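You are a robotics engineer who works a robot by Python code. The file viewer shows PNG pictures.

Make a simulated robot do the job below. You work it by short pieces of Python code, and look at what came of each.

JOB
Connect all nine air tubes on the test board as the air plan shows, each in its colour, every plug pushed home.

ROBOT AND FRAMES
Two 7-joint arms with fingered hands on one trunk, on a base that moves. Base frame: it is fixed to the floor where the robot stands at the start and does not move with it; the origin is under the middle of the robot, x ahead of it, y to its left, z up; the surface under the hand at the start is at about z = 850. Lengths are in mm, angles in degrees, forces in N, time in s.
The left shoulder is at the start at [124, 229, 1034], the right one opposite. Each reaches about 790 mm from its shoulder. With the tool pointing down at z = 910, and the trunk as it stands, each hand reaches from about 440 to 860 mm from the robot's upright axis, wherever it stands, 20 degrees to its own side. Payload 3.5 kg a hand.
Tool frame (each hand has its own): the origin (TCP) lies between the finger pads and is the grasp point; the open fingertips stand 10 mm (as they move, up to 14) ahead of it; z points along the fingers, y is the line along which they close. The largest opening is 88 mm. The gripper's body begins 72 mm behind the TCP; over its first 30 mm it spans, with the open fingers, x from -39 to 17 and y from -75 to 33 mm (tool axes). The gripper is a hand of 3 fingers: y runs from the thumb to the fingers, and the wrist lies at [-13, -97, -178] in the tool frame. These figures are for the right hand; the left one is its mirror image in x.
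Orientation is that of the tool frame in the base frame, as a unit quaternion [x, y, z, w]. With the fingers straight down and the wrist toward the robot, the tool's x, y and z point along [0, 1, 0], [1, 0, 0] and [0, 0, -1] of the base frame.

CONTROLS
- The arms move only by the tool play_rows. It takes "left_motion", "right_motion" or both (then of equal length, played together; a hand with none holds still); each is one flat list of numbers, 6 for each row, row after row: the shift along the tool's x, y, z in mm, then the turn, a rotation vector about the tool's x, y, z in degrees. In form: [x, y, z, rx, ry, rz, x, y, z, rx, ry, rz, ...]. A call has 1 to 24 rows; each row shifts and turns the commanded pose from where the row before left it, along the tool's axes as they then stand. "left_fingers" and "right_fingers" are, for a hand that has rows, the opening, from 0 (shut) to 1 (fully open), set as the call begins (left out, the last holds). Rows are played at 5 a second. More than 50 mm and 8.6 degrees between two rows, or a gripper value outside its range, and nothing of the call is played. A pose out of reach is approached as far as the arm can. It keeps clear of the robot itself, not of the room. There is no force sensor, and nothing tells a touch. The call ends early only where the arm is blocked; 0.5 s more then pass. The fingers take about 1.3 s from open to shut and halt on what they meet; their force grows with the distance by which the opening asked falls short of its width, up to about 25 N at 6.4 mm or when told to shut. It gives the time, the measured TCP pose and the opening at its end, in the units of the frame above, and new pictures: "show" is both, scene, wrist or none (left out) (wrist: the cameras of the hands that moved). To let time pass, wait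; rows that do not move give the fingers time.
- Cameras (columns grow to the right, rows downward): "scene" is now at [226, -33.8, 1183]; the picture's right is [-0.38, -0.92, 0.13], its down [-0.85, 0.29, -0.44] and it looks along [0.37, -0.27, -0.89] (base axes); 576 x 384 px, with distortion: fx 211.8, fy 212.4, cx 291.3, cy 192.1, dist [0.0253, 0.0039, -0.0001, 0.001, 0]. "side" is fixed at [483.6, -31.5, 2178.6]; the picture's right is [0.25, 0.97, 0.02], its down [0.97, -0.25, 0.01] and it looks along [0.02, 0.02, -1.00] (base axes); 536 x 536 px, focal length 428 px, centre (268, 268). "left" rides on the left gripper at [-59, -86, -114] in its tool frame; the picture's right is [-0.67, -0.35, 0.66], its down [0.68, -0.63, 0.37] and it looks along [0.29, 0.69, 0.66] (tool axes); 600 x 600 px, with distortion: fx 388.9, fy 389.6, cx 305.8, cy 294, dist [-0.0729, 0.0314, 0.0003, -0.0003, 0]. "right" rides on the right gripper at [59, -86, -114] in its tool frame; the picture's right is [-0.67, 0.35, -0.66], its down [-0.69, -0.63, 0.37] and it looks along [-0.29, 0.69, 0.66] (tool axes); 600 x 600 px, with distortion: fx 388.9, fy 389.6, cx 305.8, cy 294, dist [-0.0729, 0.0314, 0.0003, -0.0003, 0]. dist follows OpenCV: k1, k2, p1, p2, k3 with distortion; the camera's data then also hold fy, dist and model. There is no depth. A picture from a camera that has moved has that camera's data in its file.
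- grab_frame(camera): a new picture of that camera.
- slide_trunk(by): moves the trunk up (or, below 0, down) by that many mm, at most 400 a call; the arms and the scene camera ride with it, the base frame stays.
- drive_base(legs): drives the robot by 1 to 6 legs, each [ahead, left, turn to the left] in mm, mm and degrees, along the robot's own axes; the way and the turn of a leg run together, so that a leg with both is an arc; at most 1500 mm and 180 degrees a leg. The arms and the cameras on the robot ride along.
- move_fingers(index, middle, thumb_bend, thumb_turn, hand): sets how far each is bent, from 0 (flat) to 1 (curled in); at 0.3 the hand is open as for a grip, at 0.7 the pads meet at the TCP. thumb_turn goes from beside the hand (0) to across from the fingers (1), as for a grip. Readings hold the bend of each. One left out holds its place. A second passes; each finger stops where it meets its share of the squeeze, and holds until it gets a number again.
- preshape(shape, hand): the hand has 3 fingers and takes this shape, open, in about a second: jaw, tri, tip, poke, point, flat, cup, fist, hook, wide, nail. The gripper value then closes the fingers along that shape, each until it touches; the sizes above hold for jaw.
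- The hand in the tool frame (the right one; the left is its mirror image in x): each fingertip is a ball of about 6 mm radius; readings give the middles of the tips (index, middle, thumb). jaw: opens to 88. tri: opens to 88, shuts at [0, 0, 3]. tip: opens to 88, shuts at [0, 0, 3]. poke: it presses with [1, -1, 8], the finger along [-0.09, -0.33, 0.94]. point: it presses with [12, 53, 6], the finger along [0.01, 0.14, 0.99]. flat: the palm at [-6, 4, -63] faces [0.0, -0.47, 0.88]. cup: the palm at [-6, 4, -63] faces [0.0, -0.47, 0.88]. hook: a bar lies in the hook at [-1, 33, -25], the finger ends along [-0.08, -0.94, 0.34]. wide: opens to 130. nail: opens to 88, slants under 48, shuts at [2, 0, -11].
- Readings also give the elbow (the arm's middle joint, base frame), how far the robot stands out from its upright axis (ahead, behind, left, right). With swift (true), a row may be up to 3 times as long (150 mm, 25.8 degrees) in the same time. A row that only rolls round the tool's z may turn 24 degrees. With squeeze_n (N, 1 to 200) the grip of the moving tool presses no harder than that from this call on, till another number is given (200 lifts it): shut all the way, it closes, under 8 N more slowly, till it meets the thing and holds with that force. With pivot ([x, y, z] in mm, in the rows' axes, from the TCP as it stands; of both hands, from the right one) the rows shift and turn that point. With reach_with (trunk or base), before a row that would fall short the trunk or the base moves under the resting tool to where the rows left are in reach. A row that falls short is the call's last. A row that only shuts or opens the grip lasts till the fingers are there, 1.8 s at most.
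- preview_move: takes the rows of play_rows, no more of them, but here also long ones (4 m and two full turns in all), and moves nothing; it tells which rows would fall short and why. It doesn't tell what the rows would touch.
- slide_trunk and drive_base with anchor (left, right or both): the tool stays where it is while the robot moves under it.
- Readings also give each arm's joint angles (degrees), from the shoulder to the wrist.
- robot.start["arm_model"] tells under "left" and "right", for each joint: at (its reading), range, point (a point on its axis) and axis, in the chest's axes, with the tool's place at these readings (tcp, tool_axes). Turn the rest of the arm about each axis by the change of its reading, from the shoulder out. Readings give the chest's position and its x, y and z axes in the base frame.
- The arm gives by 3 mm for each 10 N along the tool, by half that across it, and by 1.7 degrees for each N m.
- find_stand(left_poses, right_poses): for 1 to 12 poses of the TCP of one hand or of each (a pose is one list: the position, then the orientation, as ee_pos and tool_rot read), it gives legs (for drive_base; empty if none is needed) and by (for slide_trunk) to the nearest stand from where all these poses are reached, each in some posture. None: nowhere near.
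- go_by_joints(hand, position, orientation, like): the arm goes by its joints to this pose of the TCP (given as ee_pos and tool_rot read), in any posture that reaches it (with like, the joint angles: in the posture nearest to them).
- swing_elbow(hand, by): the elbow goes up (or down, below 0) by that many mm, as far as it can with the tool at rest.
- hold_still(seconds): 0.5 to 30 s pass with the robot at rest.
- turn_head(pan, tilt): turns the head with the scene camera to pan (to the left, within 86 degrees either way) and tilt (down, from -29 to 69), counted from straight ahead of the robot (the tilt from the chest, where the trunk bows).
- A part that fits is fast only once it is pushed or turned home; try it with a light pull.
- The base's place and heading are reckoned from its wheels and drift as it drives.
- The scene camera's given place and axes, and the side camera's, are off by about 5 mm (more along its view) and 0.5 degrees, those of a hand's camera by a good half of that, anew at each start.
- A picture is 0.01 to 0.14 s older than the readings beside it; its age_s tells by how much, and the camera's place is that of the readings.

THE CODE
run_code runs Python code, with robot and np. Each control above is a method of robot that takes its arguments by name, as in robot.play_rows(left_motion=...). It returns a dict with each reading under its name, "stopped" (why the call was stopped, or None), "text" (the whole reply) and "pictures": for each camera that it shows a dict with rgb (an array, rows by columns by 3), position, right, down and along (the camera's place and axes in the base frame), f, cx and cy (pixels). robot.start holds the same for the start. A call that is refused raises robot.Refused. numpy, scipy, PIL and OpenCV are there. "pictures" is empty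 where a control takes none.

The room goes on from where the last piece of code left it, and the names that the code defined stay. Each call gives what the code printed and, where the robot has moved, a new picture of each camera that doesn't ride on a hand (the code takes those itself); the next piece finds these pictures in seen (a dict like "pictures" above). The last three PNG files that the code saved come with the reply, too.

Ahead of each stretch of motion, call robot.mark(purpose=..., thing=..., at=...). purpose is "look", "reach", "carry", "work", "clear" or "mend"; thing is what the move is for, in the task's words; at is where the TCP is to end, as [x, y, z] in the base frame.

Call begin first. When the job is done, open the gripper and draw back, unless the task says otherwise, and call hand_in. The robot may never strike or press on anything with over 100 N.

Request:
begin()

```text
The code runs in /workdir/runs/start0.
time_s: 0.0
left_ee_pos: [466.9, 15.5, 1123.0]
left_tool_rot: [0.708, 0.707, 0.0, -0.001]
left_grip_width: 87.7
left_shape: jaw
left_bend: [0.3, 0.3, 0.3, 0.97]
left_fingertips: [[-5.2, 49.4, 2.2], [10.1, 50.2, 3.0], [-0.3, -49.6, 0.6]]
left_joint angles: [149.5, 52.9, -77.9, 102.2, 137.2, -115.2, 120.5]
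left_elbow: [327.2, 310.4, 1244.4]
right_ee_pos: [362.9, -294.8, 1156.1]
right_tool_rot: [0.707, 0.707, 0.0, -0.001]
right_grip_width: 87.3
right_shape: jaw
right_bend: [0.3, 0.3, 0.3, 0.97]
right_fingertips: [[5.1, 48.6, 1.8], [-9.0, 49.9, 2.6], [-0.1, -50.6, 0.8]]
right_joint angles: [64.3, 145.6, -3.5, 115.3, 163.6, -91.2, 57.2]
right_elbow: [30.2, -433.6, 1219.6]
trunk travel left (down, up): [-105.0, 350.0]
robot x, y, heading: [2.3, -6.3, -0.1]
stands out: [531.0, 241.0, 361.0, 510.0]
chest position: [68.4, -1.6, 1013.8]
chest axes: [[0.948, 0.0003, -0.3183], [0.0, 1.0, 0.0009], [0.3183, -0.0009, 0.948]]
head pan, tilt: [-23.4, 46.5]
at 0 s; pictures: scene, side
```

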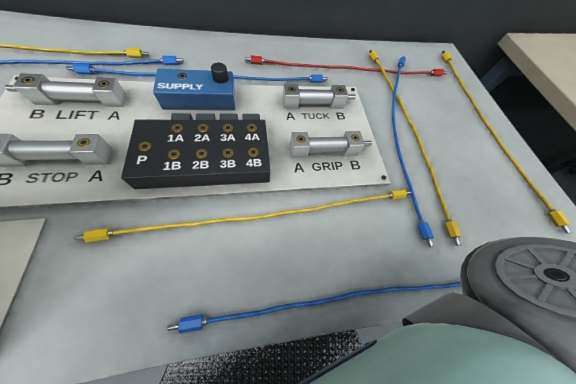

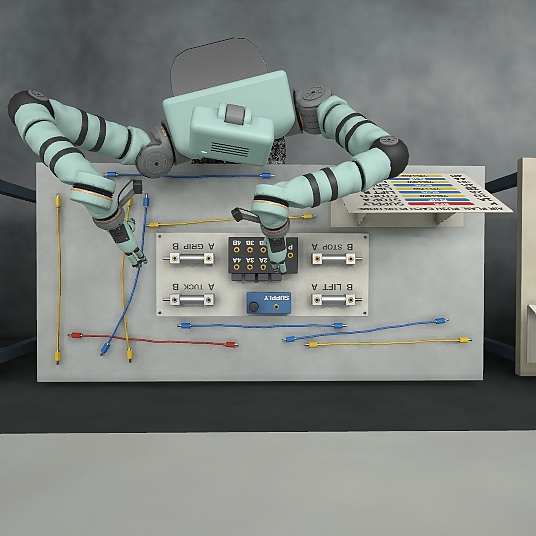

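```python
from PIL import Image
import cv2, json
print(robot.start.keys())
print(robot.start['text'][:200])
print(json.dumps(robot.start['arm_model'],default=lambda o:o.tolist()))
P=robot.start['pictures']
for k,v in P.items():
    print(k,{a:(b if a!='rgb' else b.shape) for a,b in v.items()})
def save(im,name,scale=1,box=None):
    if isinstance(im,dict): im=im['rgb']
    im=np.array(im)
    if box: im=im[box[1]:box[3],box[0]:box[2]]
    if scale!=1: im=cv2.resize(im,None,fx=scale,fy=scale,interpolation=cv2.INTER_CUBIC)
    Image.fromarray(im).save(name)
save(P['side'],'a.png',3,(0,130,536,400))
save(P['scene'],'b.png',2.5)
im=np.array(P['side']['rgb'])[160:230,330:530][::-1,::-1]
save(im,'c.png',7)
```

```text
dict_keys(['stopped', 'text', 'time_s', 'left_ee_pos', 'left_tool_rot', 'left_grip_width', 'left_shape', 'left_bend', 'left_fingertips', 'left_joint angles', 'left_elbow', 'right_ee_pos', 'right_tool_rot', 'right_grip_width', 'right_shape', 'right_bend', 'right_fingertips', 'right_joint angles', 'right_elbow', 'trunk travel left (down, up)', 'robot x, y, heading', 'stands out', 'chest position', 'chest axes', 'head pan, tilt', 'pictures', 'arm_model'])
time_s: 0.0
left_ee_pos: [466.9, 15.5, 1123.0]
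left_tool_rot: [0.708, 0.707, 0.0, -0.001]
left_grip_width: 87.7
left_shape: jaw
left_bend: [0.3, 0.3, 0.3, 0.97]
left_fingertips: [[-5.2, 49.4, 2.2], [1
{"left": {"at": [149.5, 52.88, -77.95, 102.24, 137.17, -115.22, 120.51], "range": [[-66.0, 170.0], [-23.0, 147.0], [-147.0, 147.0], [2.0, 144.0], [-164.0, 164.0], [-164.0, 164.0], [-172.0, 172.0]], "point": [[36.5, 173.9, 0.3], [46.5, 230.4, 35.7], [83.5, 262.1, 111.7], [172.9, 309.1, 298.9], [186.9, 222.9, 338.6], [190.6, 30.8, 368.0], [236.0, 30.8, 337.0]], "axis": [[0.0007, -0.9556, -0.2947], [-0.8632, -0.1493, 0.4822], [-0.4096, -0.3512, -0.842], [0.9058, -0.047, -0.421], [-0.019, 0.9883, -0.1513], [-0.8339, 0.4388, -0.3348], [-0.826, 0.0002, 0.5637]], "slides": [false, false, false, false, false, false, false], "tcp": [339.4, 18.0, 230.6], "tool_axes": [[-0.0005, 1.0, -0.0011], [0.9473, 0.0008, 0.3205], [0.3204, -0.0009, -0.9473]]}, "right": {"at": [64.28, 145.61, -3.45, 115.33, 163.61, -91.17, 57.23], "range": [[-66.0, 170.0], [-23.0, 147.0], [-147.0, 147.0], [2.0, 144.0], [-164.0, 164.0], [-164.0, 164.0], [-172.0, 172.0]], "point": [[36.4, -172.1, 0.6], [54.3, -236.2, 11.4], [3.5, -296.5, 55.5], [-101.2, -430.9, 183.0], [-48.9, -400.8, 257.6], [80.9, -305.8, 366.7], [126.3, -305.9, 335.7]], "axis": [[-0.0012, -0.9551, 0.2963], [-0.4313, -0.2668, -0.8619], [-0.5616, -0.6682, 0.4879], [-0.6789, 0.7093, 0.1899], [0.6678, 0.4888, 0.5613], [0.8234, -0.4688, 0.3198], [0.826, -0.0007, -0.5637]], "slides": [false, false, false, false, false, false, false], "tcp": [229.6, -293.3, 229.3], "tool_axes": [[0.0004, 1.0, -0.0007], [0.9473, -0.0001, 0.3205], [0.3205, -0.0008, -0.9473]]}}
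scene {'position': array([ 226. ,  -33.8, 1183. ]), 'right': array([-0.376 , -0.9181,  0.1254]), 'down': array([-0.8501,  0.288 , -0.4408]), 'along': array([ 0.3686, -0.2724, -0.8888]), 'f': 211.8, 'cx': 291.3, 'cy': 192.1, 'fy': 212.4, 'dist': array([ 0.0253,  0.0039, -0.0001,  0.001 ,  0.    ]), 'model': 'radial', 'age_s': 0.033, 'rgb': (384, 576, 3)}
right {'position': array([ 277. , -236.9, 1271.5]), 'right': array([ 0.3507, -0.6692,  0.6552]), 'down': array([-0.6279, -0.6871, -0.3656]), 'along': array([ 0.6948, -0.2832, -0.6611]), 'f': 388.9, 'cx': 305.8, 'cy': 294.0, 'fy': 389.6, 'dist': array([-0.0729,  0.0314,  0.0003, -0.0003,  0.    ]), 'model': 'radial', 'age_s': 0.04, 'rgb': (600, 600, 3)}
left {'position': array([ 381.6,  -42.8, 1236.5]), 'right': array([-0.3504, -0.6688, -0.6556]), 'down': array([-0.6294,  0.6866, -0.3639]), 'along': array([ 0.6936,  0.2851, -0.6615]), 'f': 388.9, 'cx': 305.8, 'cy': 294.0, 'fy': 389.6, 'dist': array([-0.0729,  0.0314,  0.0003, -0.0003,  0.    ]), 'model': 'radial', 'age_s': 0.016, 'rgb': (600, 600, 3)}
side {'position': array([ 483.6,  -31.5, 2178.6]), 'right': array([0.2535, 0.9671, 0.0231]), 'down': array([ 0.9671, -0.2539,  0.0137]), 'along': array([ 0.0191,  0.0189, -0.9996]), 'f': 428.0, 'cx': 268.0, 'cy': 268.0, 'age_s': 0.019, 'rgb': (536, 536, 3)}
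at 0 s; pictures: a.png, b.png, c.png
```

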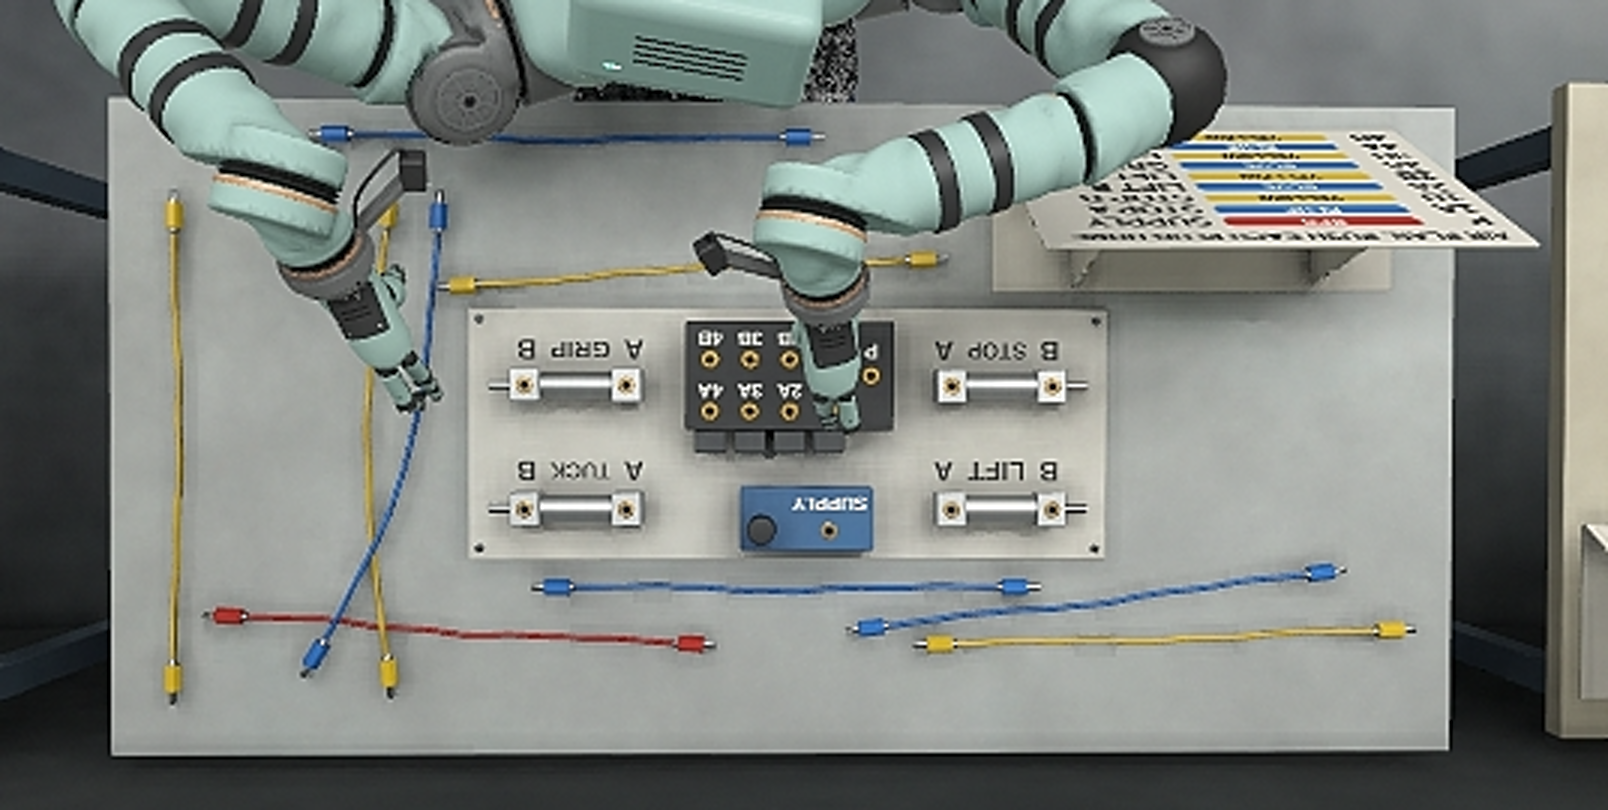

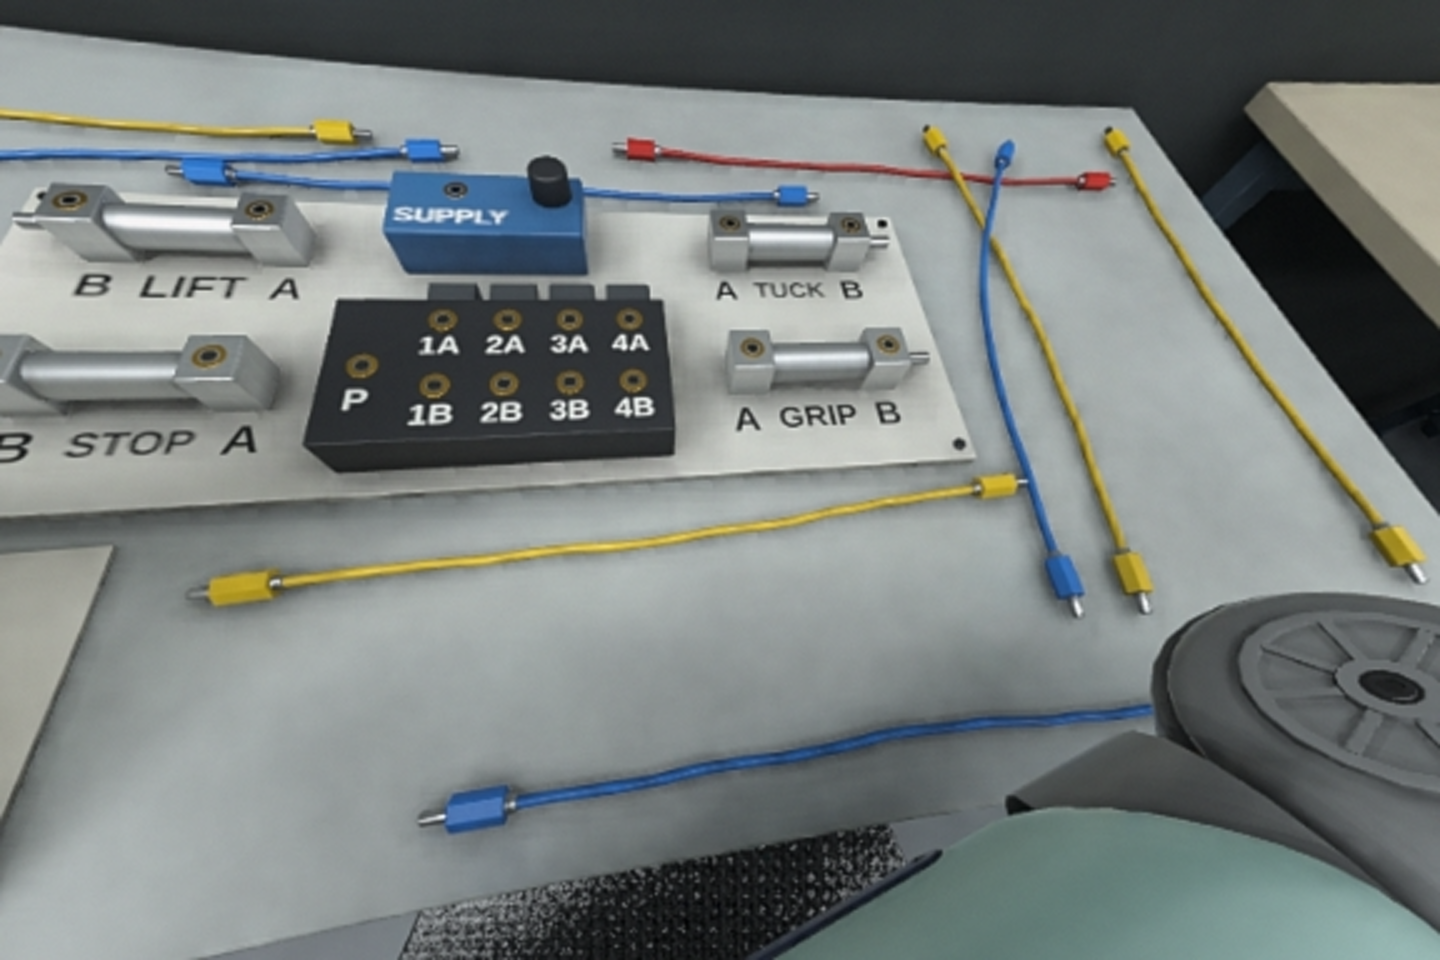

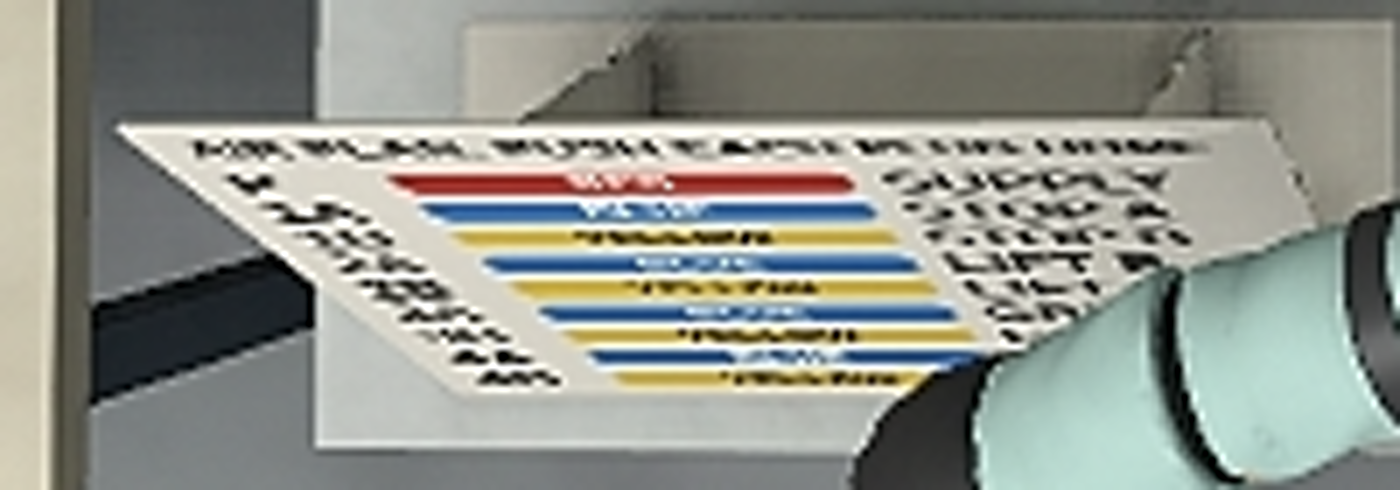

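```python
def ray(c,u,v):
    fx=c['f']; fy=c.get('fy',fx)
    K=np.array([[fx,0,c['cx']],[0,fy,c['cy']],[0,0,1.]])
    d=c.get('dist'); d=np.zeros(5) if d is None else np.array(d,float)
    p=cv2.undistortPointsIter(np.array([[[u,v]]],float),K,d,None,None,(cv2.TERM_CRITERIA_COUNT|cv2.TERM_CRITERIA_EPS,50,1e-9))[0,0]
    r=np.array(c['right'])*p[0]+np.array(c['down'])*p[1]+np.array(c['along'])
    return np.array(c['position'],float), r/np.linalg.norm(r)
def hit(c,u,v,z):
    o,r=ray(c,u,v); return o+r*(z-o[2])/r[2]
def proj(c,X):
    X=np.atleast_2d(np.array(X,float))-np.array(c['position'])
    x=X@np.array(c['right']);y=X@np.array(c['down']);z=X@np.array(c['along'])
    x=x/z;y=y/z
    d=c.get('dist'); d=np.zeros(5) if d is None else np.array(d,float)
    r2=x*x+y*y; k=1+d[0]*r2+d[1]*r2**2+d[4]*r2**3
    xd=x*k+2*d[2]*x*y+d[3]*(r2+2*x*x); yd=y*k+d[2]*(r2+2*y*y)+2*d[3]*x*y
    return np.stack([c['f']*xd+c['cx'],c.get('fy',c['f'])*yd+c['cy']],1).squeeze()
def tri(obs):
    A=np.zeros((3,3));b=np.zeros(3)
    for c,u,v in obs:
        o,r=ray(c,u,v);M=np.eye(3)-np.outer(r,r);A+=M;b+=M@o
    X=np.linalg.solve(A,b)
    return X,[np.round(proj(c,X)-[u,v],1) for c,u,v in obs]
S0=P['side']
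for nm,(u,v) in dict(cardL=(513,211),cardR=(349,212),basefar=(331,226),basefar2=(463,226)).items():
    print(nm,hit(S0,u,v,850),hit(S0,u,v,1050))
for u,v in [(36,163),(484,166),(482,379),(37,381)]: print(hit(S0,u,v,850))
save(P['left'],'a.png',1.5);save(P['right'],'b.png',1.5)
robot.mark(purpose='look',thing='air plan',at=[467,15,1123])
r=robot.turn_head(pan=60,tilt=25)
print(r['text'])
save(r['pictures']['scene'],'c.png',2.5)
H1=r['pictures']['scene']
```

```text
cardL [531.21408639 783.66223092 850.        ] [ 524.0465286   660.95227594 1050.        ]
cardR [404.36408014 281.84916528 850.        ] [ 416.29181156  234.6793376  1050.        ]
basefar [432.33884219 216.45296716 850.        ] [ 440.05540968  179.12751674 1050.        ]
basefar2 [536.84778069 618.34382508 850.        ] [ 528.83215813  520.51997666 1050.        ]
[  18.39611754 -611.14053987  850.        ]
[371.75480975 729.13961752 850.        ]
[1018.90574901  557.70400551  850.        ]
[ 664.90128382 -782.58412314  850.        ]
time_s: 2.0
left_ee_pos: [467.0, 15.6, 1123.1]
left_tool_rot: [0.708, 0.707, 0.0, -0.001]
left_grip_width: 87.7
left_shape: jaw
left_bend: [0.3, 0.3, 0.3, 0.97]
left_fingertips: [[-5.2, 49.4, 2.2], [10.1, 50.2, 3.0], [-0.3, -49.6, 0.6]]
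left_joint angles: [149.5, 52.9, -78.0, 102.1, 137.2, -115.3, 120.4]
left_elbow: [327.2, 310.4, 1244.4]
right_ee_pos: [363.3, -294.6, 1156.0]
right_tool_rot: [0.707, 0.707, 0.0, -0.001]
right_grip_width: 87.4
right_shape: jaw
right_bend: [0.3, 0.3, 0.3, 0.97]
right_fingertips: [[5.1, 48.6, 1.8], [-9.0, 49.9, 2.6], [-0.1, -50.6, 0.8]]
right_joint angles: [64.2, 145.6, -3.4, 115.3, 163.6, -91.1, 57.2]
right_elbow: [30.2, -433.6, 1219.6]
trunk travel left (down, up): [-105.0, 350.0]
robot x, y, heading: [2.3, -6.3, -0.1]
stands out: [531.0, 241.0, 361.0, 510.0]
chest position: [68.4, -1.6, 1013.8]
chest axes: [[0.948, 0.0003, -0.3183], [0.0, 1.0, 0.0008], [0.3183, -0.0008, 0.948]]
head pan, tilt: [60.0, 25.0]
at 2 s; pictures: scene, side, a.png, b.png, c.png
```

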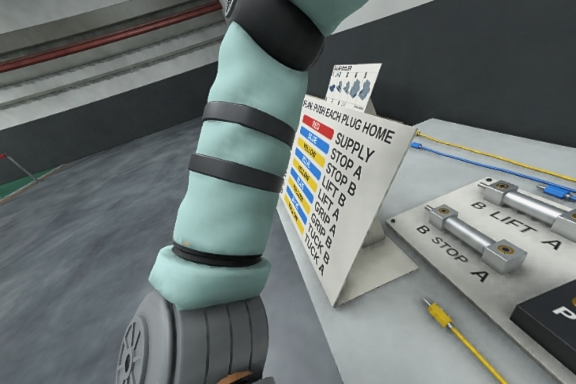

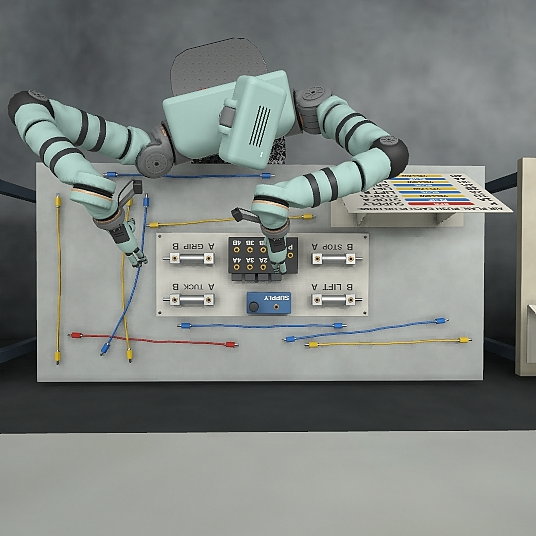

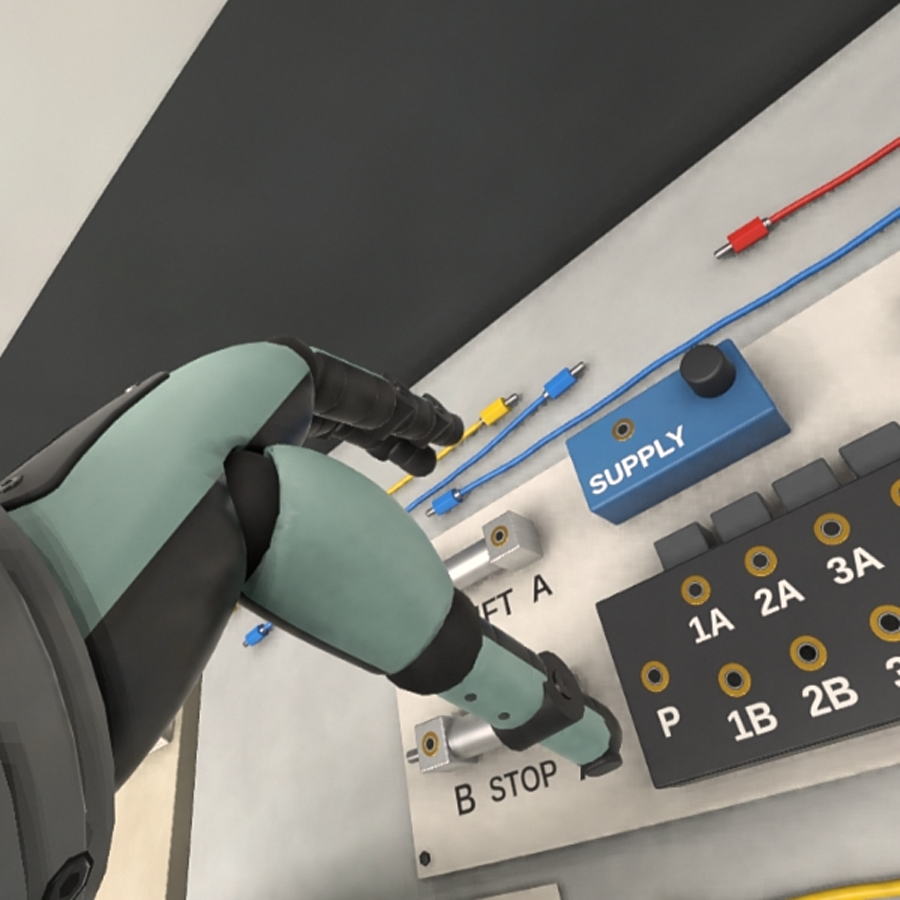

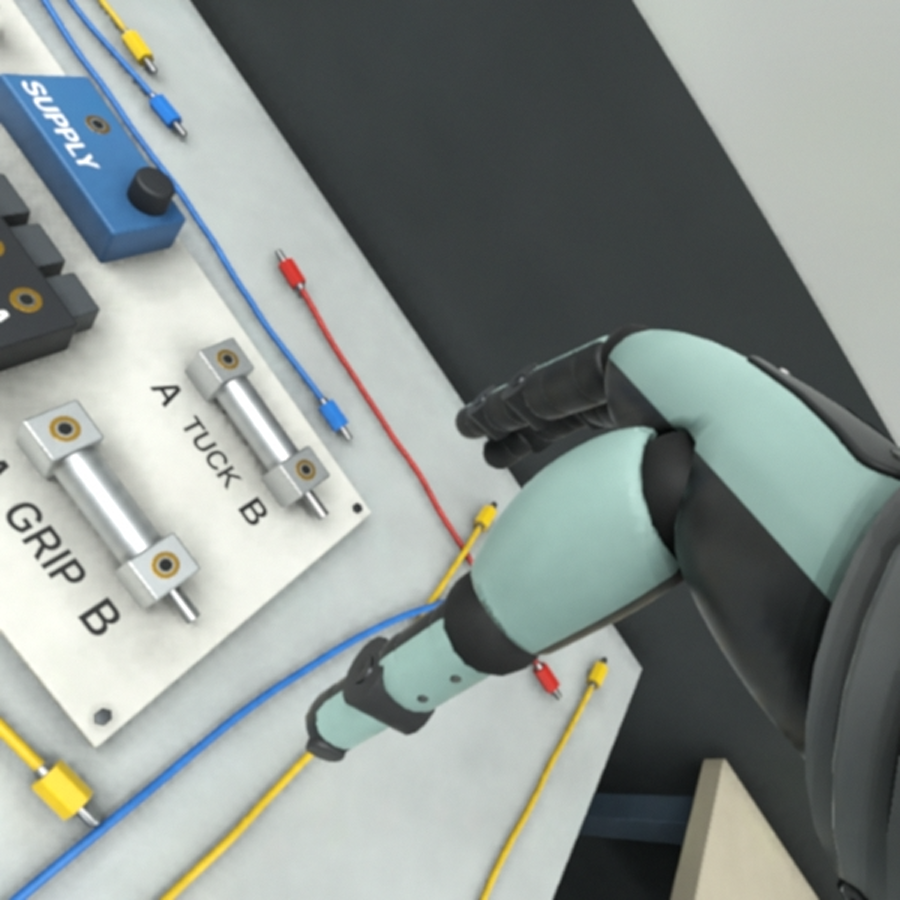

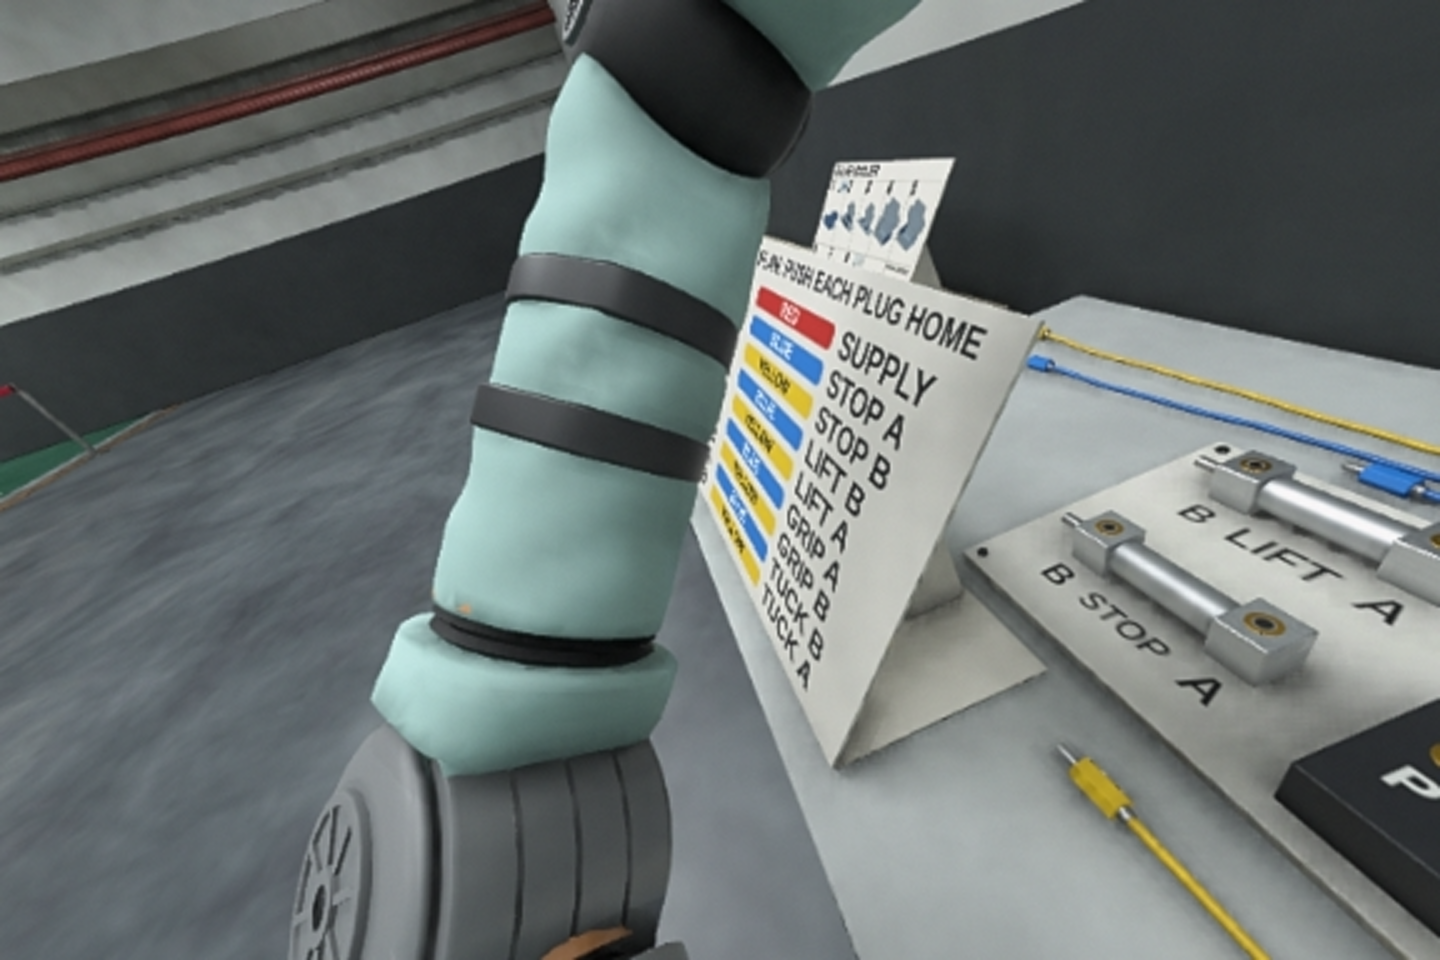

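```python
def crop(im,cx,cy,h,scale):
    if isinstance(im,dict): im=im['rgb']
    im=np.array(im)
    M=np.array([[scale,0,-(cx-h)*scale],[0,scale,-(cy-h)*scale]],float)
    return cv2.warpAffine(im,M,(int(2*h*scale),int(2*h*scale)),flags=cv2.INTER_CUBIC)
def avg(cam,n=6):
    fs=[robot.grab_frame(camera=cam) for i in range(n)]
    c=dict(fs[-1]['pictures'][cam]); c['rgb']=np.mean([f['pictures'][cam]['rgb'] for f in fs],0).round().astype(np.uint8); return c
R0=avg('right');L0=avg('left');S0=avg('side',10)
t=[crop(P['scene'],189,323,30,7),crop(P['scene'],425,232,30,7),crop(P['scene'],455,231,30,7),crop(P['scene'],560,221,30,7)]
t2=[crop(R0,42,526,30,7),crop(R0,192,182,30,7),crop(L0,495,158,30,7),crop(L0,375,255,30,7)]
save(np.vstack([np.hstack(t),np.hstack(t2)]),'a.png')
src=np.float32([[513,211.5],[349,212.5],[340,173.5],[464,173.5]])
dst=np.float32([[50,50],[1050,50],[1050,750],[50,750]])
save(cv2.warpPerspective(S0['rgb'],cv2.getPerspectiveTransform(src,dst),(1100,800),flags=cv2.INTER_CUBIC),'b.png')
print(R0['position'],L0['position'],H1['position'])
```

```text
[ 277.5 -236.8 1271.5] [ 381.8  -42.7 1236.5] [ 210.1   81.6 1224. ]
at 2 s; pictures: a.png, b.png
```

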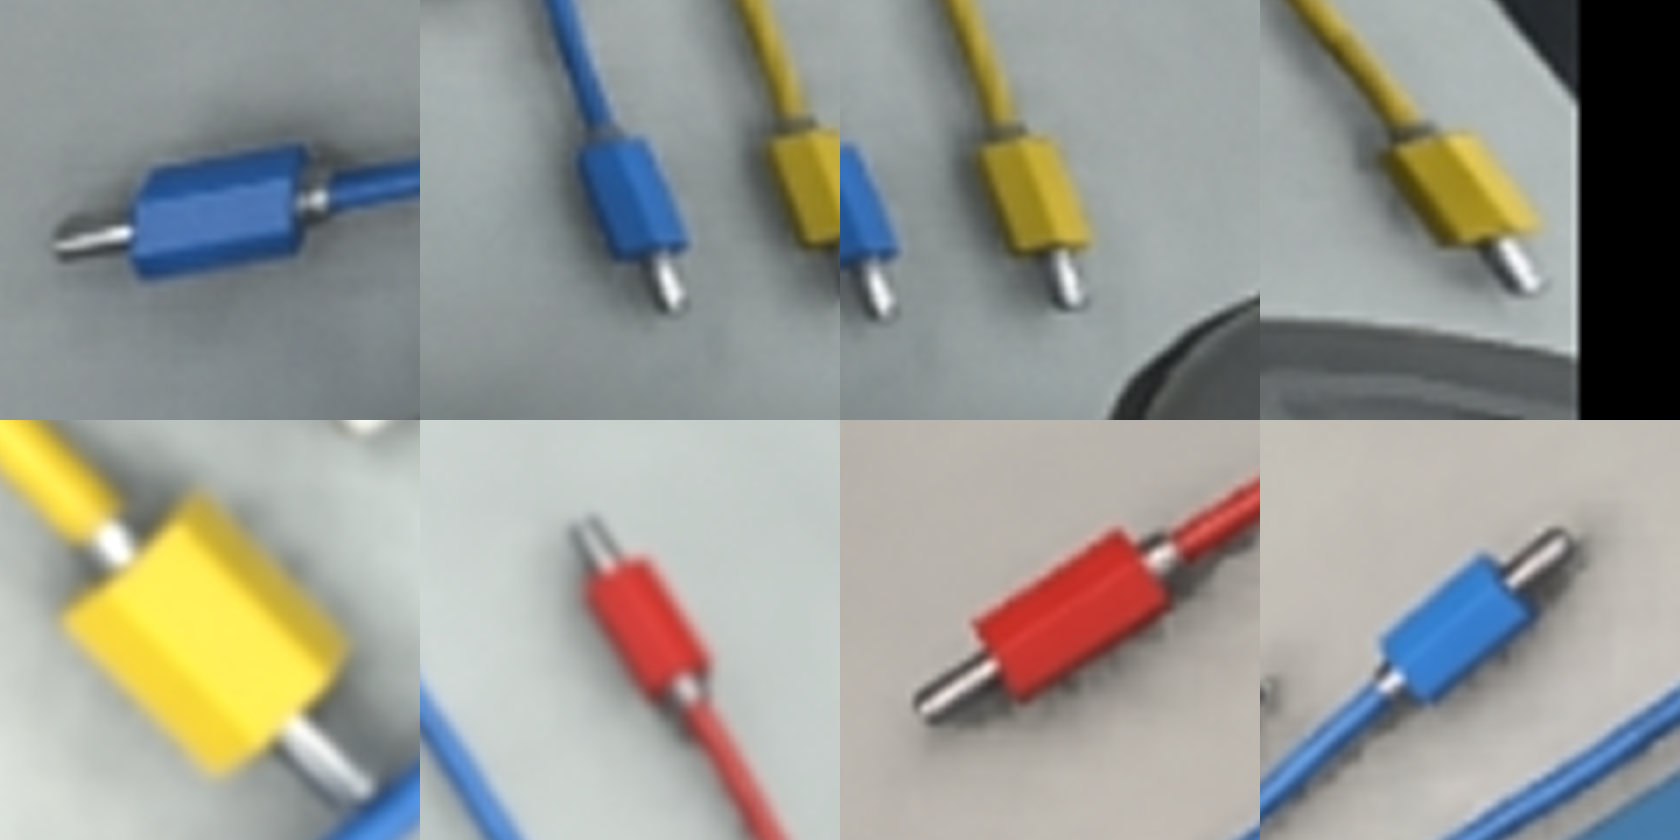

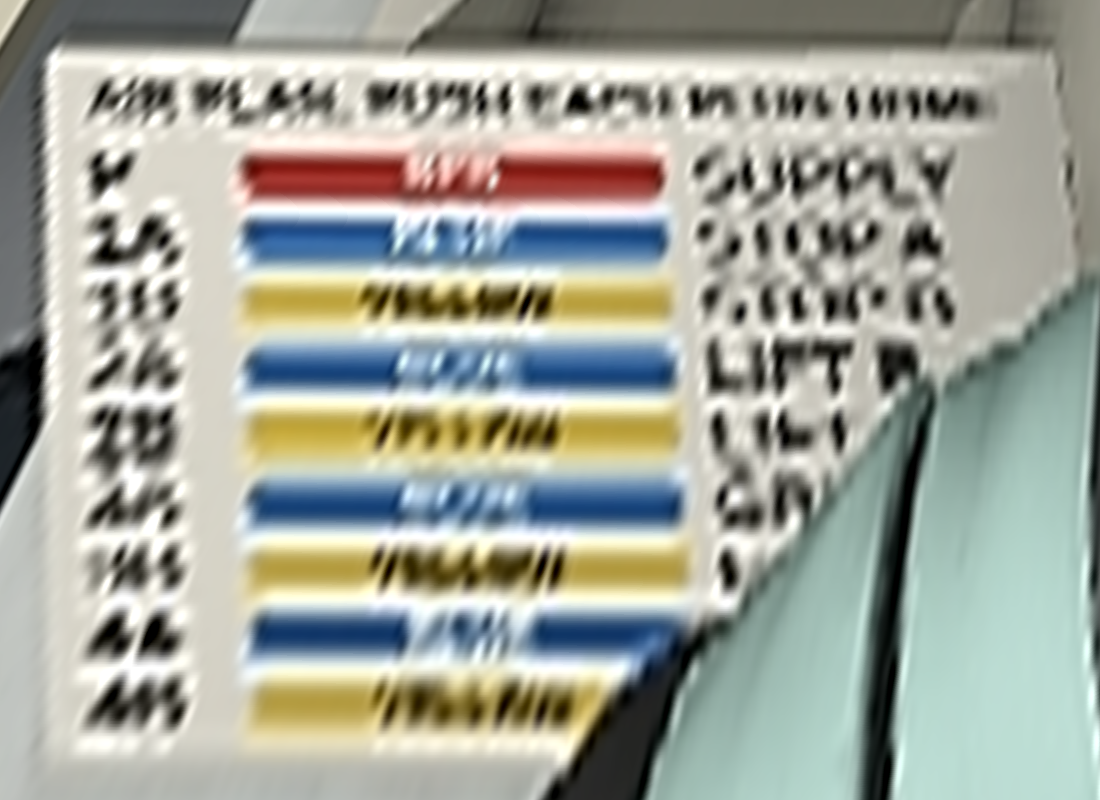

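```python
SC0=P['scene']
side_px={'1A':(276.5,267),'2A':(263.3,267),'3A':(250,267),'4A':(236.5,267),'1B':(276.5,249.6),'2B':(263.3,249.6),'3B':(250,249.6),'4B':(236.5,249.6),'P':(290,255),
'SUP':(276,306.6),'STOPA':(317,258.5),'STOPB':(350.5,258.7),'LIFTA':(317,299.8),'LIFTB':(350.5,299.8),'GRIPA':(208.5,258),'GRIPB':(174.5,258),'TUCKA':(208.5,299.8),'TUCKB':(174.5,299.8)}
sc_px={'1A':(442,320),'2A':(507,320),'3A':(569,319),'4A':(629,319),'1B':(435,385),'2B':(504,383),'3B':(570,382),'4B':(633,380),'P':(362,366),'SUP':(456,190),'STOPA':(208,356),'LIFTA':(260,209),'LIFTB':(69,200),'GRIPA':(752,348),'GRIPB':(888,344),'TUCKA':(730,222),'TUCKB':(850,224)}
sc_px={k:(u/2.5-.3,v/2.5-.3) for k,(u,v) in sc_px.items()}
l_px={'1A':(695,590),'2A':(760,561),'3A':(831,528),'1B':(734,679),'2B':(807,653),'P':(654,676),'SUP':(623,429),'LIFTA':(499,536),'STOPB':(429,743)}
l_px={k:(u/1.5-.17,v/1.5-.17) for k,(u,v) in l_px.items()}
r_px={'4A':(25,299),'SUP':(97,124),'GRIPA':(65,428),'GRIPB':(165,565),'TUCKA':(227,358),'TUCKB':(306,469)}
r_px={k:(u/1.5-.17,v/1.5-.17) for k,(u,v) in r_px.items()}
h_px={'STOPA':(1263/2.5-.3,622/2.5-.3),'STOPB':(1105/2.5-.3,527/2.5-.3),'LIFTB':(1253/2.5-.3,467/2.5-.3)}
def ringc(c,u,v,rad):
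    im=np.array(c['rgb']).astype(float)
    for it in range(4):
        yy,xx=np.mgrid[0:im.shape[0],0:im.shape[1]]
        m=(xx-u)**2+(yy-v)**2<=rad**2
        w=np.clip(im[...,0]-im[...,2]-12,0,None)*m
        if w.sum()==0: return u,v
        w=np.minimum(w,np.percentile(w[w>0],60))
        u=(w*xx).sum()/w.sum(); v=(w*yy).sum()/w.sum()
    return u,v
OBS=[]
tiles=[]
for cn,c,d,rad in [('side',S0,side_px,5),('scene',SC0,sc_px,9),('left',L0,l_px,15),('right',R0,r_px,15),('scene',H1,h_px,11)]:
    for k,(u,v) in d.items():
        if cn=='side' and k in('1A','1B'): continue
        uu,vv=ringc(c,u,v,rad)
        if np.hypot(uu-u,vv-v)>0.9: print(cn,k,np.round([uu-u,vv-v],2)); uu,vv=u,v
        OBS.append((cn,c,k,uu,vv))
U=np.array([0.2535,0.9671,0]);V=np.array([0.9671,-0.2535,0])
for k in side_px:
    o=[(c,u,v) for cn,c,kk,u,v in OBS if kk==k]
    X,e=tri(o); print(k,X.round(1),round(X@V,1),round(X@U,1),e)
```

```text
scene LIFTA [-0.22  1.4 ]
scene LIFTB [0.5  1.01]
scene TUCKA [-0.63  1.32]
scene TUCKB [0.   1.34]
left 2B [ 0.95 -0.36]
left LIFTA [-6.56 -6.16]
left STOPB [-5.37 -2.6 ]
right 4A [0.49 0.79]
right TUCKA [0.16 1.16]
right TUCKB [-0.6  0.7]
scene STOPA [0.32 1.04]
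scene STOPB [1.38 0.27]
1A [506.9  14.9 903. ] 486.4 143.0 [array([-2.3,  0.1]), array([ 3.2, -2.1])]
2A [499.4 -22.  899.9] 488.6 105.3 [array([-0.2, -0.1]), array([-2.2,  0.5]), array([ 2.3, -3. ])]
3A [489.4 -60.2 900.3] 488.5 65.8 [array([-0.1, -0.1]), array([-2. ,  0.5]), array([ 3.1, -3.1])]
4A [478.1 -98.8 902.6] 487.4 25.6 [array([-0.4, -0.4]), array([-1.5, -0.1]), array([2.1, 1. ])]
1B [458.3  27.6 902.7] 436.2 142.9 [array([-2.3,  0.2]), array([ 3.2, -2. ])]
2B [449.9  -9.  900.4] 437.4 105.3 [array([-0.2, -0.1]), array([-2.5,  0.5]), array([ 3. , -2.9])]
3B [439.8 -48.5 900.3] 437.6 64.6 [array([-0.6,  0.1]), array([-1.3,  0.3])]
4B [429.4 -86.5 901.3] 437.2 25.2 [array([-0.6,  0. ]), array([-1.1,  0.1])]
P [485.8  65.  899.1] 453.4 186.0 [array([-0.4, -0.1]), array([-2.7,  0.8]), array([ 1.2, -2.9])]
SUP [623.4 -13.6 903.3] 606.3 144.9 [array([-0.2, -0.5]), array([-2.7,  0.9]), array([ 2. , -3.2]), array([1.8, 0.2])]
STOPA [518.4 142.1 897. ] 465.3 268.9 [array([0.2, 0.5]), array([-4.8, -0.3]), array([3. , 3.4])]
STOPB [541.4 241.1 899. ] 462.4 370.4 [array([ 0.5, -0.5]), array([-2.4, -1.1]), array([1.3, 1.7])]
LIFTA [635.4 109.5 897. ] 586.8 267.0 [array([-0.4, -0.2]), array([-3.3,  1. ]), array([ 1.2, -3.7])]
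LIFTB [663.3 207.7 896.7] 588.8 369.0 [array([-0. ,  0.5]), array([-4.5, -0.1]), array([2.2, 1.3])]
GRIPA [ 432.2 -172.   902. ] 461.6 -56.8 [array([-0.2, -0.4]), array([-1. , -0.2]), array([1.3, 0.7])]
GRIPB [ 406.8 -268.2  902.3] 461.4 -156.3 [array([ 0.1, -0.4]), array([-0.7, -0.4]), array([1.3, 1.2])]
TUCKA [ 550.2 -202.8  903. ] 583.5 -56.6 [array([-0.2, -0.6]), array([-1.3, -0. ]), array([2.2, 1. ])]
TUCKB [ 525.1 -299.1  903.1] 583.7 -156.2 [array([ 0.2, -0.4]), array([-0.8, -0.1]), array([1.7, 1.1])]
at 2 s; pictures: none, as the robot has not moved
```

```python
import time
from scipy.spatial.transform import Rotation as Rot
from scipy.optimize import least_squares
CAMS=['scene','side','left','right']
CAL={k:np.zeros(6) for k in CAMS}
def corr(c,e):
    Rm=np.stack([c['right'],c['down'],c['along']],1).astype(float)
    uu,ss,vv=np.linalg.svd(Rm);Rm=uu@vv
    R2=Rm@Rot.from_rotvec(np.radians(e[3:])).as_matrix()
    d=dict(c);d['position']=np.array(c['position'])+Rm@e[:3];d['right'],d['down'],d['along']=R2.T
    return d
# board layout
def layout(p):
    x0,y0,th,zm,zc,zs,pu,pv,Pu,Pv,Su,Sv,cL,cR,cl,vn,vf=p
    th=np.radians(th);Uv=np.array([np.sin(th),np.cos(th),0]);Vv=np.array([np.cos(th),-np.sin(th),0]);O=np.array([x0,y0,0])
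    f=lambda v,u,z:O+v*Vv+u*Uv+[0,0,z]
    L={}
    for i in range(4):
        L['%dA'%(i+1)]=f(pv,(3-i)*pu,zm);L['%dB'%(i+1)]=f(0,(3-i)*pu,zm)
    L['P']=f(Pv,Pu,zm);L['SUP']=f(Sv,Su,zs)
    L['STOPA']=f(vn,cL,zc);L['STOPB']=f(vn,cL+cl,zc);L['LIFTA']=f(vf,cL,zc);L['LIFTB']=f(vf,cL+cl,zc)
    L['GRIPA']=f(vn,cR,zc);L['GRIPB']=f(vn,cR-cl,zc);L['TUCKA']=f(vf,cR,zc);L['TUCKB']=f(vf,cR-cl,zc)
    return L
LP=np.array([429.4,-86.5,14.7,900,900,903,40,51,161,16,120,169,243,-82,100,25,148.])
SIG={'scene':[4,4,6,.5,.5,.5],'side':[4,4,8,.5,.5,.5],'left':[2.5,2.5,3.5,.3,.3,.3],'right':[2.5,2.5,3.5,.3,.3,.3]}
def ba():
    global LP
    def res(x):
        L=layout(x[:17]);E={k:x[17+6*i:23+6*i] for i,k in enumerate(CAMS)}
        out=[];cc={}
        for cn,c,k,u,v in OBS:
            if id(c) not in cc: cc[id(c)]=corr(c,E[cn])
            out+=list((proj(cc[id(c)],L[k])-[u,v])/0.35)
        for k in CAMS: out+=list(E[k]/SIG[k])
        return np.array(out)
    s=least_squares(res,np.concatenate([LP]+[CAL[k] for k in CAMS]),loss='soft_l1')
    LP=s.x[:17]
    for i,k in enumerate(CAMS): CAL[k]=s.x[17+6*i:23+6*i]
    sd=np.sqrt(np.diag(np.linalg.inv(s.jac.T@s.jac)))
    return s,sd
s,sd=ba();print(LP.round(2),sd[:17].round(2));print({k:v.round(2) for k,v in CAL.items()});print(np.sqrt(np.mean(s.fun**2)))
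PORT=layout(LP)
cS=corr(S0,CAL['side']);cH=corr(H1,CAL['scene']);cC=corr(SC0,CAL['scene']);cL=corr(L0,CAL['left']);cR=corr(R0,CAL['right'])
def vu(X): X=np.array(X);return np.array([X@V,X@U,X[2]]).round(1)
print('card top R',*(lambda t:(vu(t[0]),t[1]))(tri([(cS,349,212),(cH,1043/2.5,316/2.5)])))
print('base corner',*(lambda t:(vu(t[0]),t[1]))(tri([(cS,331,226.5),(cH,1046/2.5,668/2.5),(cC,113/2.5,546/2.5)])))
print('table corner',*(lambda t:(vu(t[0]),t[1]))(tri([(cS,37,381.5),(cC,1132/2.5,108/2.5),(cR,641/1.5,667/1.5)])))
print('board corner',*(lambda t:(vu(t[0]),t[1]))(tri([(cS,156,232.7),(cC,976/2.5,458/2.5),(cR,96/1.5,746/1.5)])))
def cp(cx,cy,px,py,h=30,s=7): return (cx-h+(px%420)/s, cy-h+(py%420)/s)
print('red tip',*(lambda t:(vu(t[0]),t[1]))(tri([(cL,*cp(495,158,920,713)),(cR,*cp(192,182,583,520))])))
print('red collar',*(lambda t:(vu(t[0]),t[1]))(tri([(cL,*cp(495,158,1176,545)),(cR,*cp(192,182,693,703))])))
for nm,p in dict(tip=(920,713),f=(998,662),b=(1145,565),c=(1176,545),e1=(975,627),e2=(1020,703)).items(): print(nm,vu(hit(cL,*cp(495,158,*p),858.5)))
for nm,p in dict(tip=(362,795),f=(283,715),b=(130,558),c=(103,528),e1=(62,622),e2=(200,490),e3=(217,778),e4=(350,645)).items(): print(nm,vu(hit(cR,*cp(42,526,*p),858.5)))
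```

```text
[429.81 -80.48  14.56 895.54 894.02 898.01  39.75  51.81 161.    15.84
 119.7  172.09 242.83 -83.79 101.64  25.89 150.26] [2.31 1.74 0.13 4.42 4.47 4.66 0.35 0.5  1.39 0.35 1.18 1.75 2.06 0.77
 0.91 0.47 1.39]
{'scene': array([-4.08,  2.73, -3.1 , -0.4 , -0.41, -0.25]), 'side': array([ 0.83, -0.27, -3.32,  0.04,  0.18, -0.3 ]), 'left': array([-2.25,  1.02, -1.51,  0.05,  0.02,  0.17]), 'right': array([ 0.09,  0.74, -1.72, -0.04, -0.12,  0.17])}
0.6287191370204772
card top R [ 348.4  322.3 1115.3] [array([-0.2,  0.1]), array([-0.6, -0.1])]
base corner [363.  322.3 851.1] [array([-0.4,  0.3]), array([-0.9, -0.4]), array([-0.2,  0.1])]
table corner [ 845.5 -583.8  847.5] [array([-0.2, -0.3]), array([-0.8,  0.1]), array([0.6, 0.4])]
board corner [ 384.5 -217.7  857.4] [array([-0.2, -0.4]), array([-0.8, -0.4]), array([0.5, 0.3])]
red tip [732.1  37.7 856.1] [array([0.1, 0.1]), array([ 0.1, -0.1])]
red collar [727.5  -7.3 858. ] [array([0.4, 0.7]), array([ 0.5, -0.3])]
tip [730.2  37.8 858.5]
f [729.5  23.7 858.5]
b [728.5  -2.1 858.5]
c [728.2  -7.4 858.5]
e1 [739.2  23.1 858.5]
e2 [719.1  24.9 858.5]
tip [ 362.2 -250.2  858.5]
f [ 361.3 -236.7  858.5]
b [ 359.8 -210.8  858.5]
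c [ 359.6 -206.1  858.5]
e1 [ 351.8 -211.5  858.5]
e2 [ 368.4 -209.9  858.5]
e3 [ 353.4 -237.   858.5]
e4 [ 370.1 -235.9  858.5]
at 2 s; pictures: none, as the robot has not moved
```

```python
AM=robot.start['arm_model']
W=np.array([0,0,1.])
def rotm(ax,deg):
    ax=np.array(ax,float);ax=ax/np.linalg.norm(ax);a=np.radians(deg)
    K=np.array([[0,-ax[2],ax[1]],[ax[2],0,-ax[0]],[-ax[1],ax[0],0]])
    return np.eye(3)+np.sin(a)*K+(1-np.cos(a))*K@K
def orth(M):
    a,b,c=np.linalg.svd(np.array(M,float));return a@c
ARM={h:dict(at=np.array(m['at']),rng=np.array(m['range']),pt=np.array(m['point']),ax=np.array(m['axis'])/np.linalg.norm(m['axis'],axis=1)[:,None],tcp=np.array(m['tcp']),R=orth(np.array(m['tool_axes']).T)) for h,m in AM.items()}
def chest_of(r): return np.array(r['chest position']),orth(np.array(r['chest axes']).T)
def fk(h,q,ch):
    m=ARM[h];R=ch[1].copy();t=ch[0].copy();pts=[];axs=[]
    for i in range(7):
        pts.append(R@m['pt'][i]+t);axs.append(R@m['ax'][i])
        Ri=rotm(m['ax'][i],q[i]-m['at'][i]);t=t+R@(m['pt'][i]-Ri@m['pt'][i]);R=R@Ri
    return R@m['tcp']+t,R@m['R'],np.array(pts),np.array(axs)
def ik(h,p,Rt,q0,ch,it=60,margin=3,center=0.0):
    m=ARM[h];q=np.array(q0,float);lo=m['rng'][:,0]+margin;hi=m['rng'][:,1]-margin
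    for k in range(it):
        t,R,pts,axs=fk(h,q,ch)
        e=np.concatenate([p-t,200*Rot.from_matrix(Rt@R.T).as_rotvec()])
        if np.linalg.norm(e)<0.3 and (center==0 or k>15): break
        J=np.vstack([np.cross(axs,t-pts).T,200*axs.T])
        free=np.ones(7,bool)
        for _ in range(3):
            Jf=J*free
            Ji=Jf.T@np.linalg.inv(Jf@Jf.T+100*np.eye(6))
            dq=np.degrees(Ji@e)
            if center and k<it-10:
                g=-((q-(lo+hi)/2)/((hi-lo)/2))**5*center*free
                dq+=(np.eye(7)-Ji@Jf)@g
            bad=((q<=lo+1e-6)&(dq<0))|((q>=hi-1e-6)&(dq>0))
            if not (bad&free).any():break
            free&=~bad
        dq*=min(1,20/max(np.abs(dq).max(),1e-9))
        q=np.clip(q+dq,lo,hi)
    t,R,pts,axs=fk(h,q,ch)
    err=np.linalg.norm(np.concatenate([p-t,200*Rot.from_matrix(Rt@R.T).as_rotvec()]))
    return q,err,pts
ST=r;CH=chest_of(ST)
for h in('left','right'):
    t,R,pts,axs=fk(h,ST[h+'_joint angles'],CH);print(t.round(1),ST[h+'_ee_pos']);print(pts.round(0));print(np.round((pts-t)@R,0)[4:],np.round(axs@R,2)[4:])
    print(np.linalg.norm(pts[3]-pts[1]),np.linalg.norm(pts[5]-pts[3]))
def B(v,u,z): return v*V+u*U+z*W
def dirv(az): return np.cos(np.radians(az))*V+np.sin(np.radians(az))*U   # 0 far, 90 left
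def R_pick(h,typ,az,alpha=45):
    s=dirv(az);z=-W*np.cos(np.radians(alpha))+s*np.sin(np.radians(alpha))
    xp=s*np.cos(np.radians(alpha))+W*np.sin(np.radians(alpha))
    sg=1 if (h=='right')==(typ=='B') else -1
    x=sg*xp;return orth(np.stack([x,np.cross(z,x),z],1))
def R_ins(h,typ,az,alpha=45):
    # az: horizontal direction in which the fingers point
    d=dirv(az);b=np.radians(90-alpha);z=-W*np.cos(b)+d*np.sin(b)
    xp=-W*np.sin(b)-d*np.cos(b)
    sg=1 if (h=='right')==(typ=='B') else -1
    x=sg*xp;return orth(np.stack([x,np.cross(z,x),z],1))
rng=np.random.default_rng(0)
def solutions(h,p,Rt,ch,n=12):
    m=ARM[h];out=[]
    for i in range(n):
        q0=np.array(ST[h+'_joint angles']) if i==0 else rng.uniform(m['rng'][:,0],m['rng'][:,1])
        q,e,pts=ik(h,p,Rt,q0,ch,center=8)
        if e<1.5: out.append((q,pts))
    return out
t0=time.time()
for typ in 'BA':
  for az in range(-180,180,45):
    so=solutions('right',B(488,25,915),R_ins('right',typ,az),CH,8)
    print('ins',typ,az,[ (q.round().astype(int).tolist(),int(p[3][2])) for q,p in so[:4]])
print(time.time()-t0)
```

```text
[ 464.2   16.9 1124.7] [467.0, 15.6, 1123.1]
[[ 103.  172. 1003.]
 [ 124.  229. 1033.]
 [ 183.  260. 1093.]
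 [ 327.  307. 1242.]
 [ 354.  221. 1276.]
 [ 367.   29. 1302.]
 [ 400.   29. 1259.]]
[[ 205. -110. -151.]
 [  13.  -97. -178.]
 [  13.  -64. -134.]] [[ 0.99 -0.07  0.14]
 [ 0.44 -0.9   0.05]
 [-0.   -0.6  -0.8 ]]
302.39856369193063 287.2959966627625
[ 359.3 -294.8 1157.9] [363.3, -294.6, 1156.0]
[[ 103. -174. 1003.]
 [ 123. -238. 1007.]
 [  89. -298. 1065.]
 [  31. -433. 1219.]
 [ 104. -403. 1273.]
 [ 262. -308. 1335.]
 [ 295. -308. 1292.]]
[[-108. -255. -116.]
 [ -13.  -97. -178.]
 [ -13.  -64. -134.]] [[ 0.49  0.81 -0.32]
 [-0.47  0.88 -0.04]
 [ 0.    0.6   0.8 ]]
302.5473595743249 287.3257907939308
ins B -180 [([140, 23, -139, 64, -93, 160, -127], 1162)]
ins B -135 [([144, 22, -125, 79, -112, 144, -134], 1182)]
ins B -90 [([156, 24, -125, 107, 137, -107, 123], 1240)]
ins B -45 []
ins B 0 [([-33, 143, 61, 139, 54, -48, 51], 1180), ([-30, 144, 59, 139, -151, 47, -153], 1186)]
ins B 45 [([64, 72, -28, 129, 118, -61, -54], 964), ([53, 24, 6, 128, 125, -131, -23], 793), ([129, 87, -109, 130, 146, -23, -96], 1136), ([155, 78, -142, 129, -161, -19, -149], 1201)]
ins B 90 [([126, 72, -111, 102, -32, 79, 0], 1136), ([66, 41, -12, 100, -112, 132, 22], 874), ([98, 72, -72, 102, -54, 87, 16], 1053)]
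ins B 135 [([128, 48, -117, 75, -61, 132, -57], 1138), ([105, 50, -76, 76, -94, 150, -48], 1048)]
ins A -180 [([78, 54, -39, 89, 161, -105, 27], 949), ([82, 58, -47, 90, -77, 100, 139], 973)]
ins A -135 [([115, 42, -95, 64, -151, -137, -6], 1075), ([124, 39, -114, 64, -59, 132, 65], 1110)]
ins A -90 [([136, 19, -131, 61, -128, -160, -36], 1140), ([136, 19, -132, 61, -89, 160, 2], 1141)]
ins A -45 [([140, 22, -117, 85, -111, 148, -5], 1169)]
ins A 0 [([152, 27, -118, 116, 143, -117, -101], 1228)]
ins A 45 [([44, -20, -20, 141, 4, -146, 122], 757)]
ins A 90 [([-39, 135, 60, 139, 50, -47, 163], 1152)]
ins A 135 [([-59, 134, 75, 113, 158, -30, 11], 1112), ([70, 79, -42, 121, 123, -51, 50], 998), ([119, 86, -103, 122, 149, -26, 17], 1115), ([52, 41, -2, 120, 116, -103, 74], 828)]
4.195380926132202
at 2 s; pictures: none, as the robot has not moved
```

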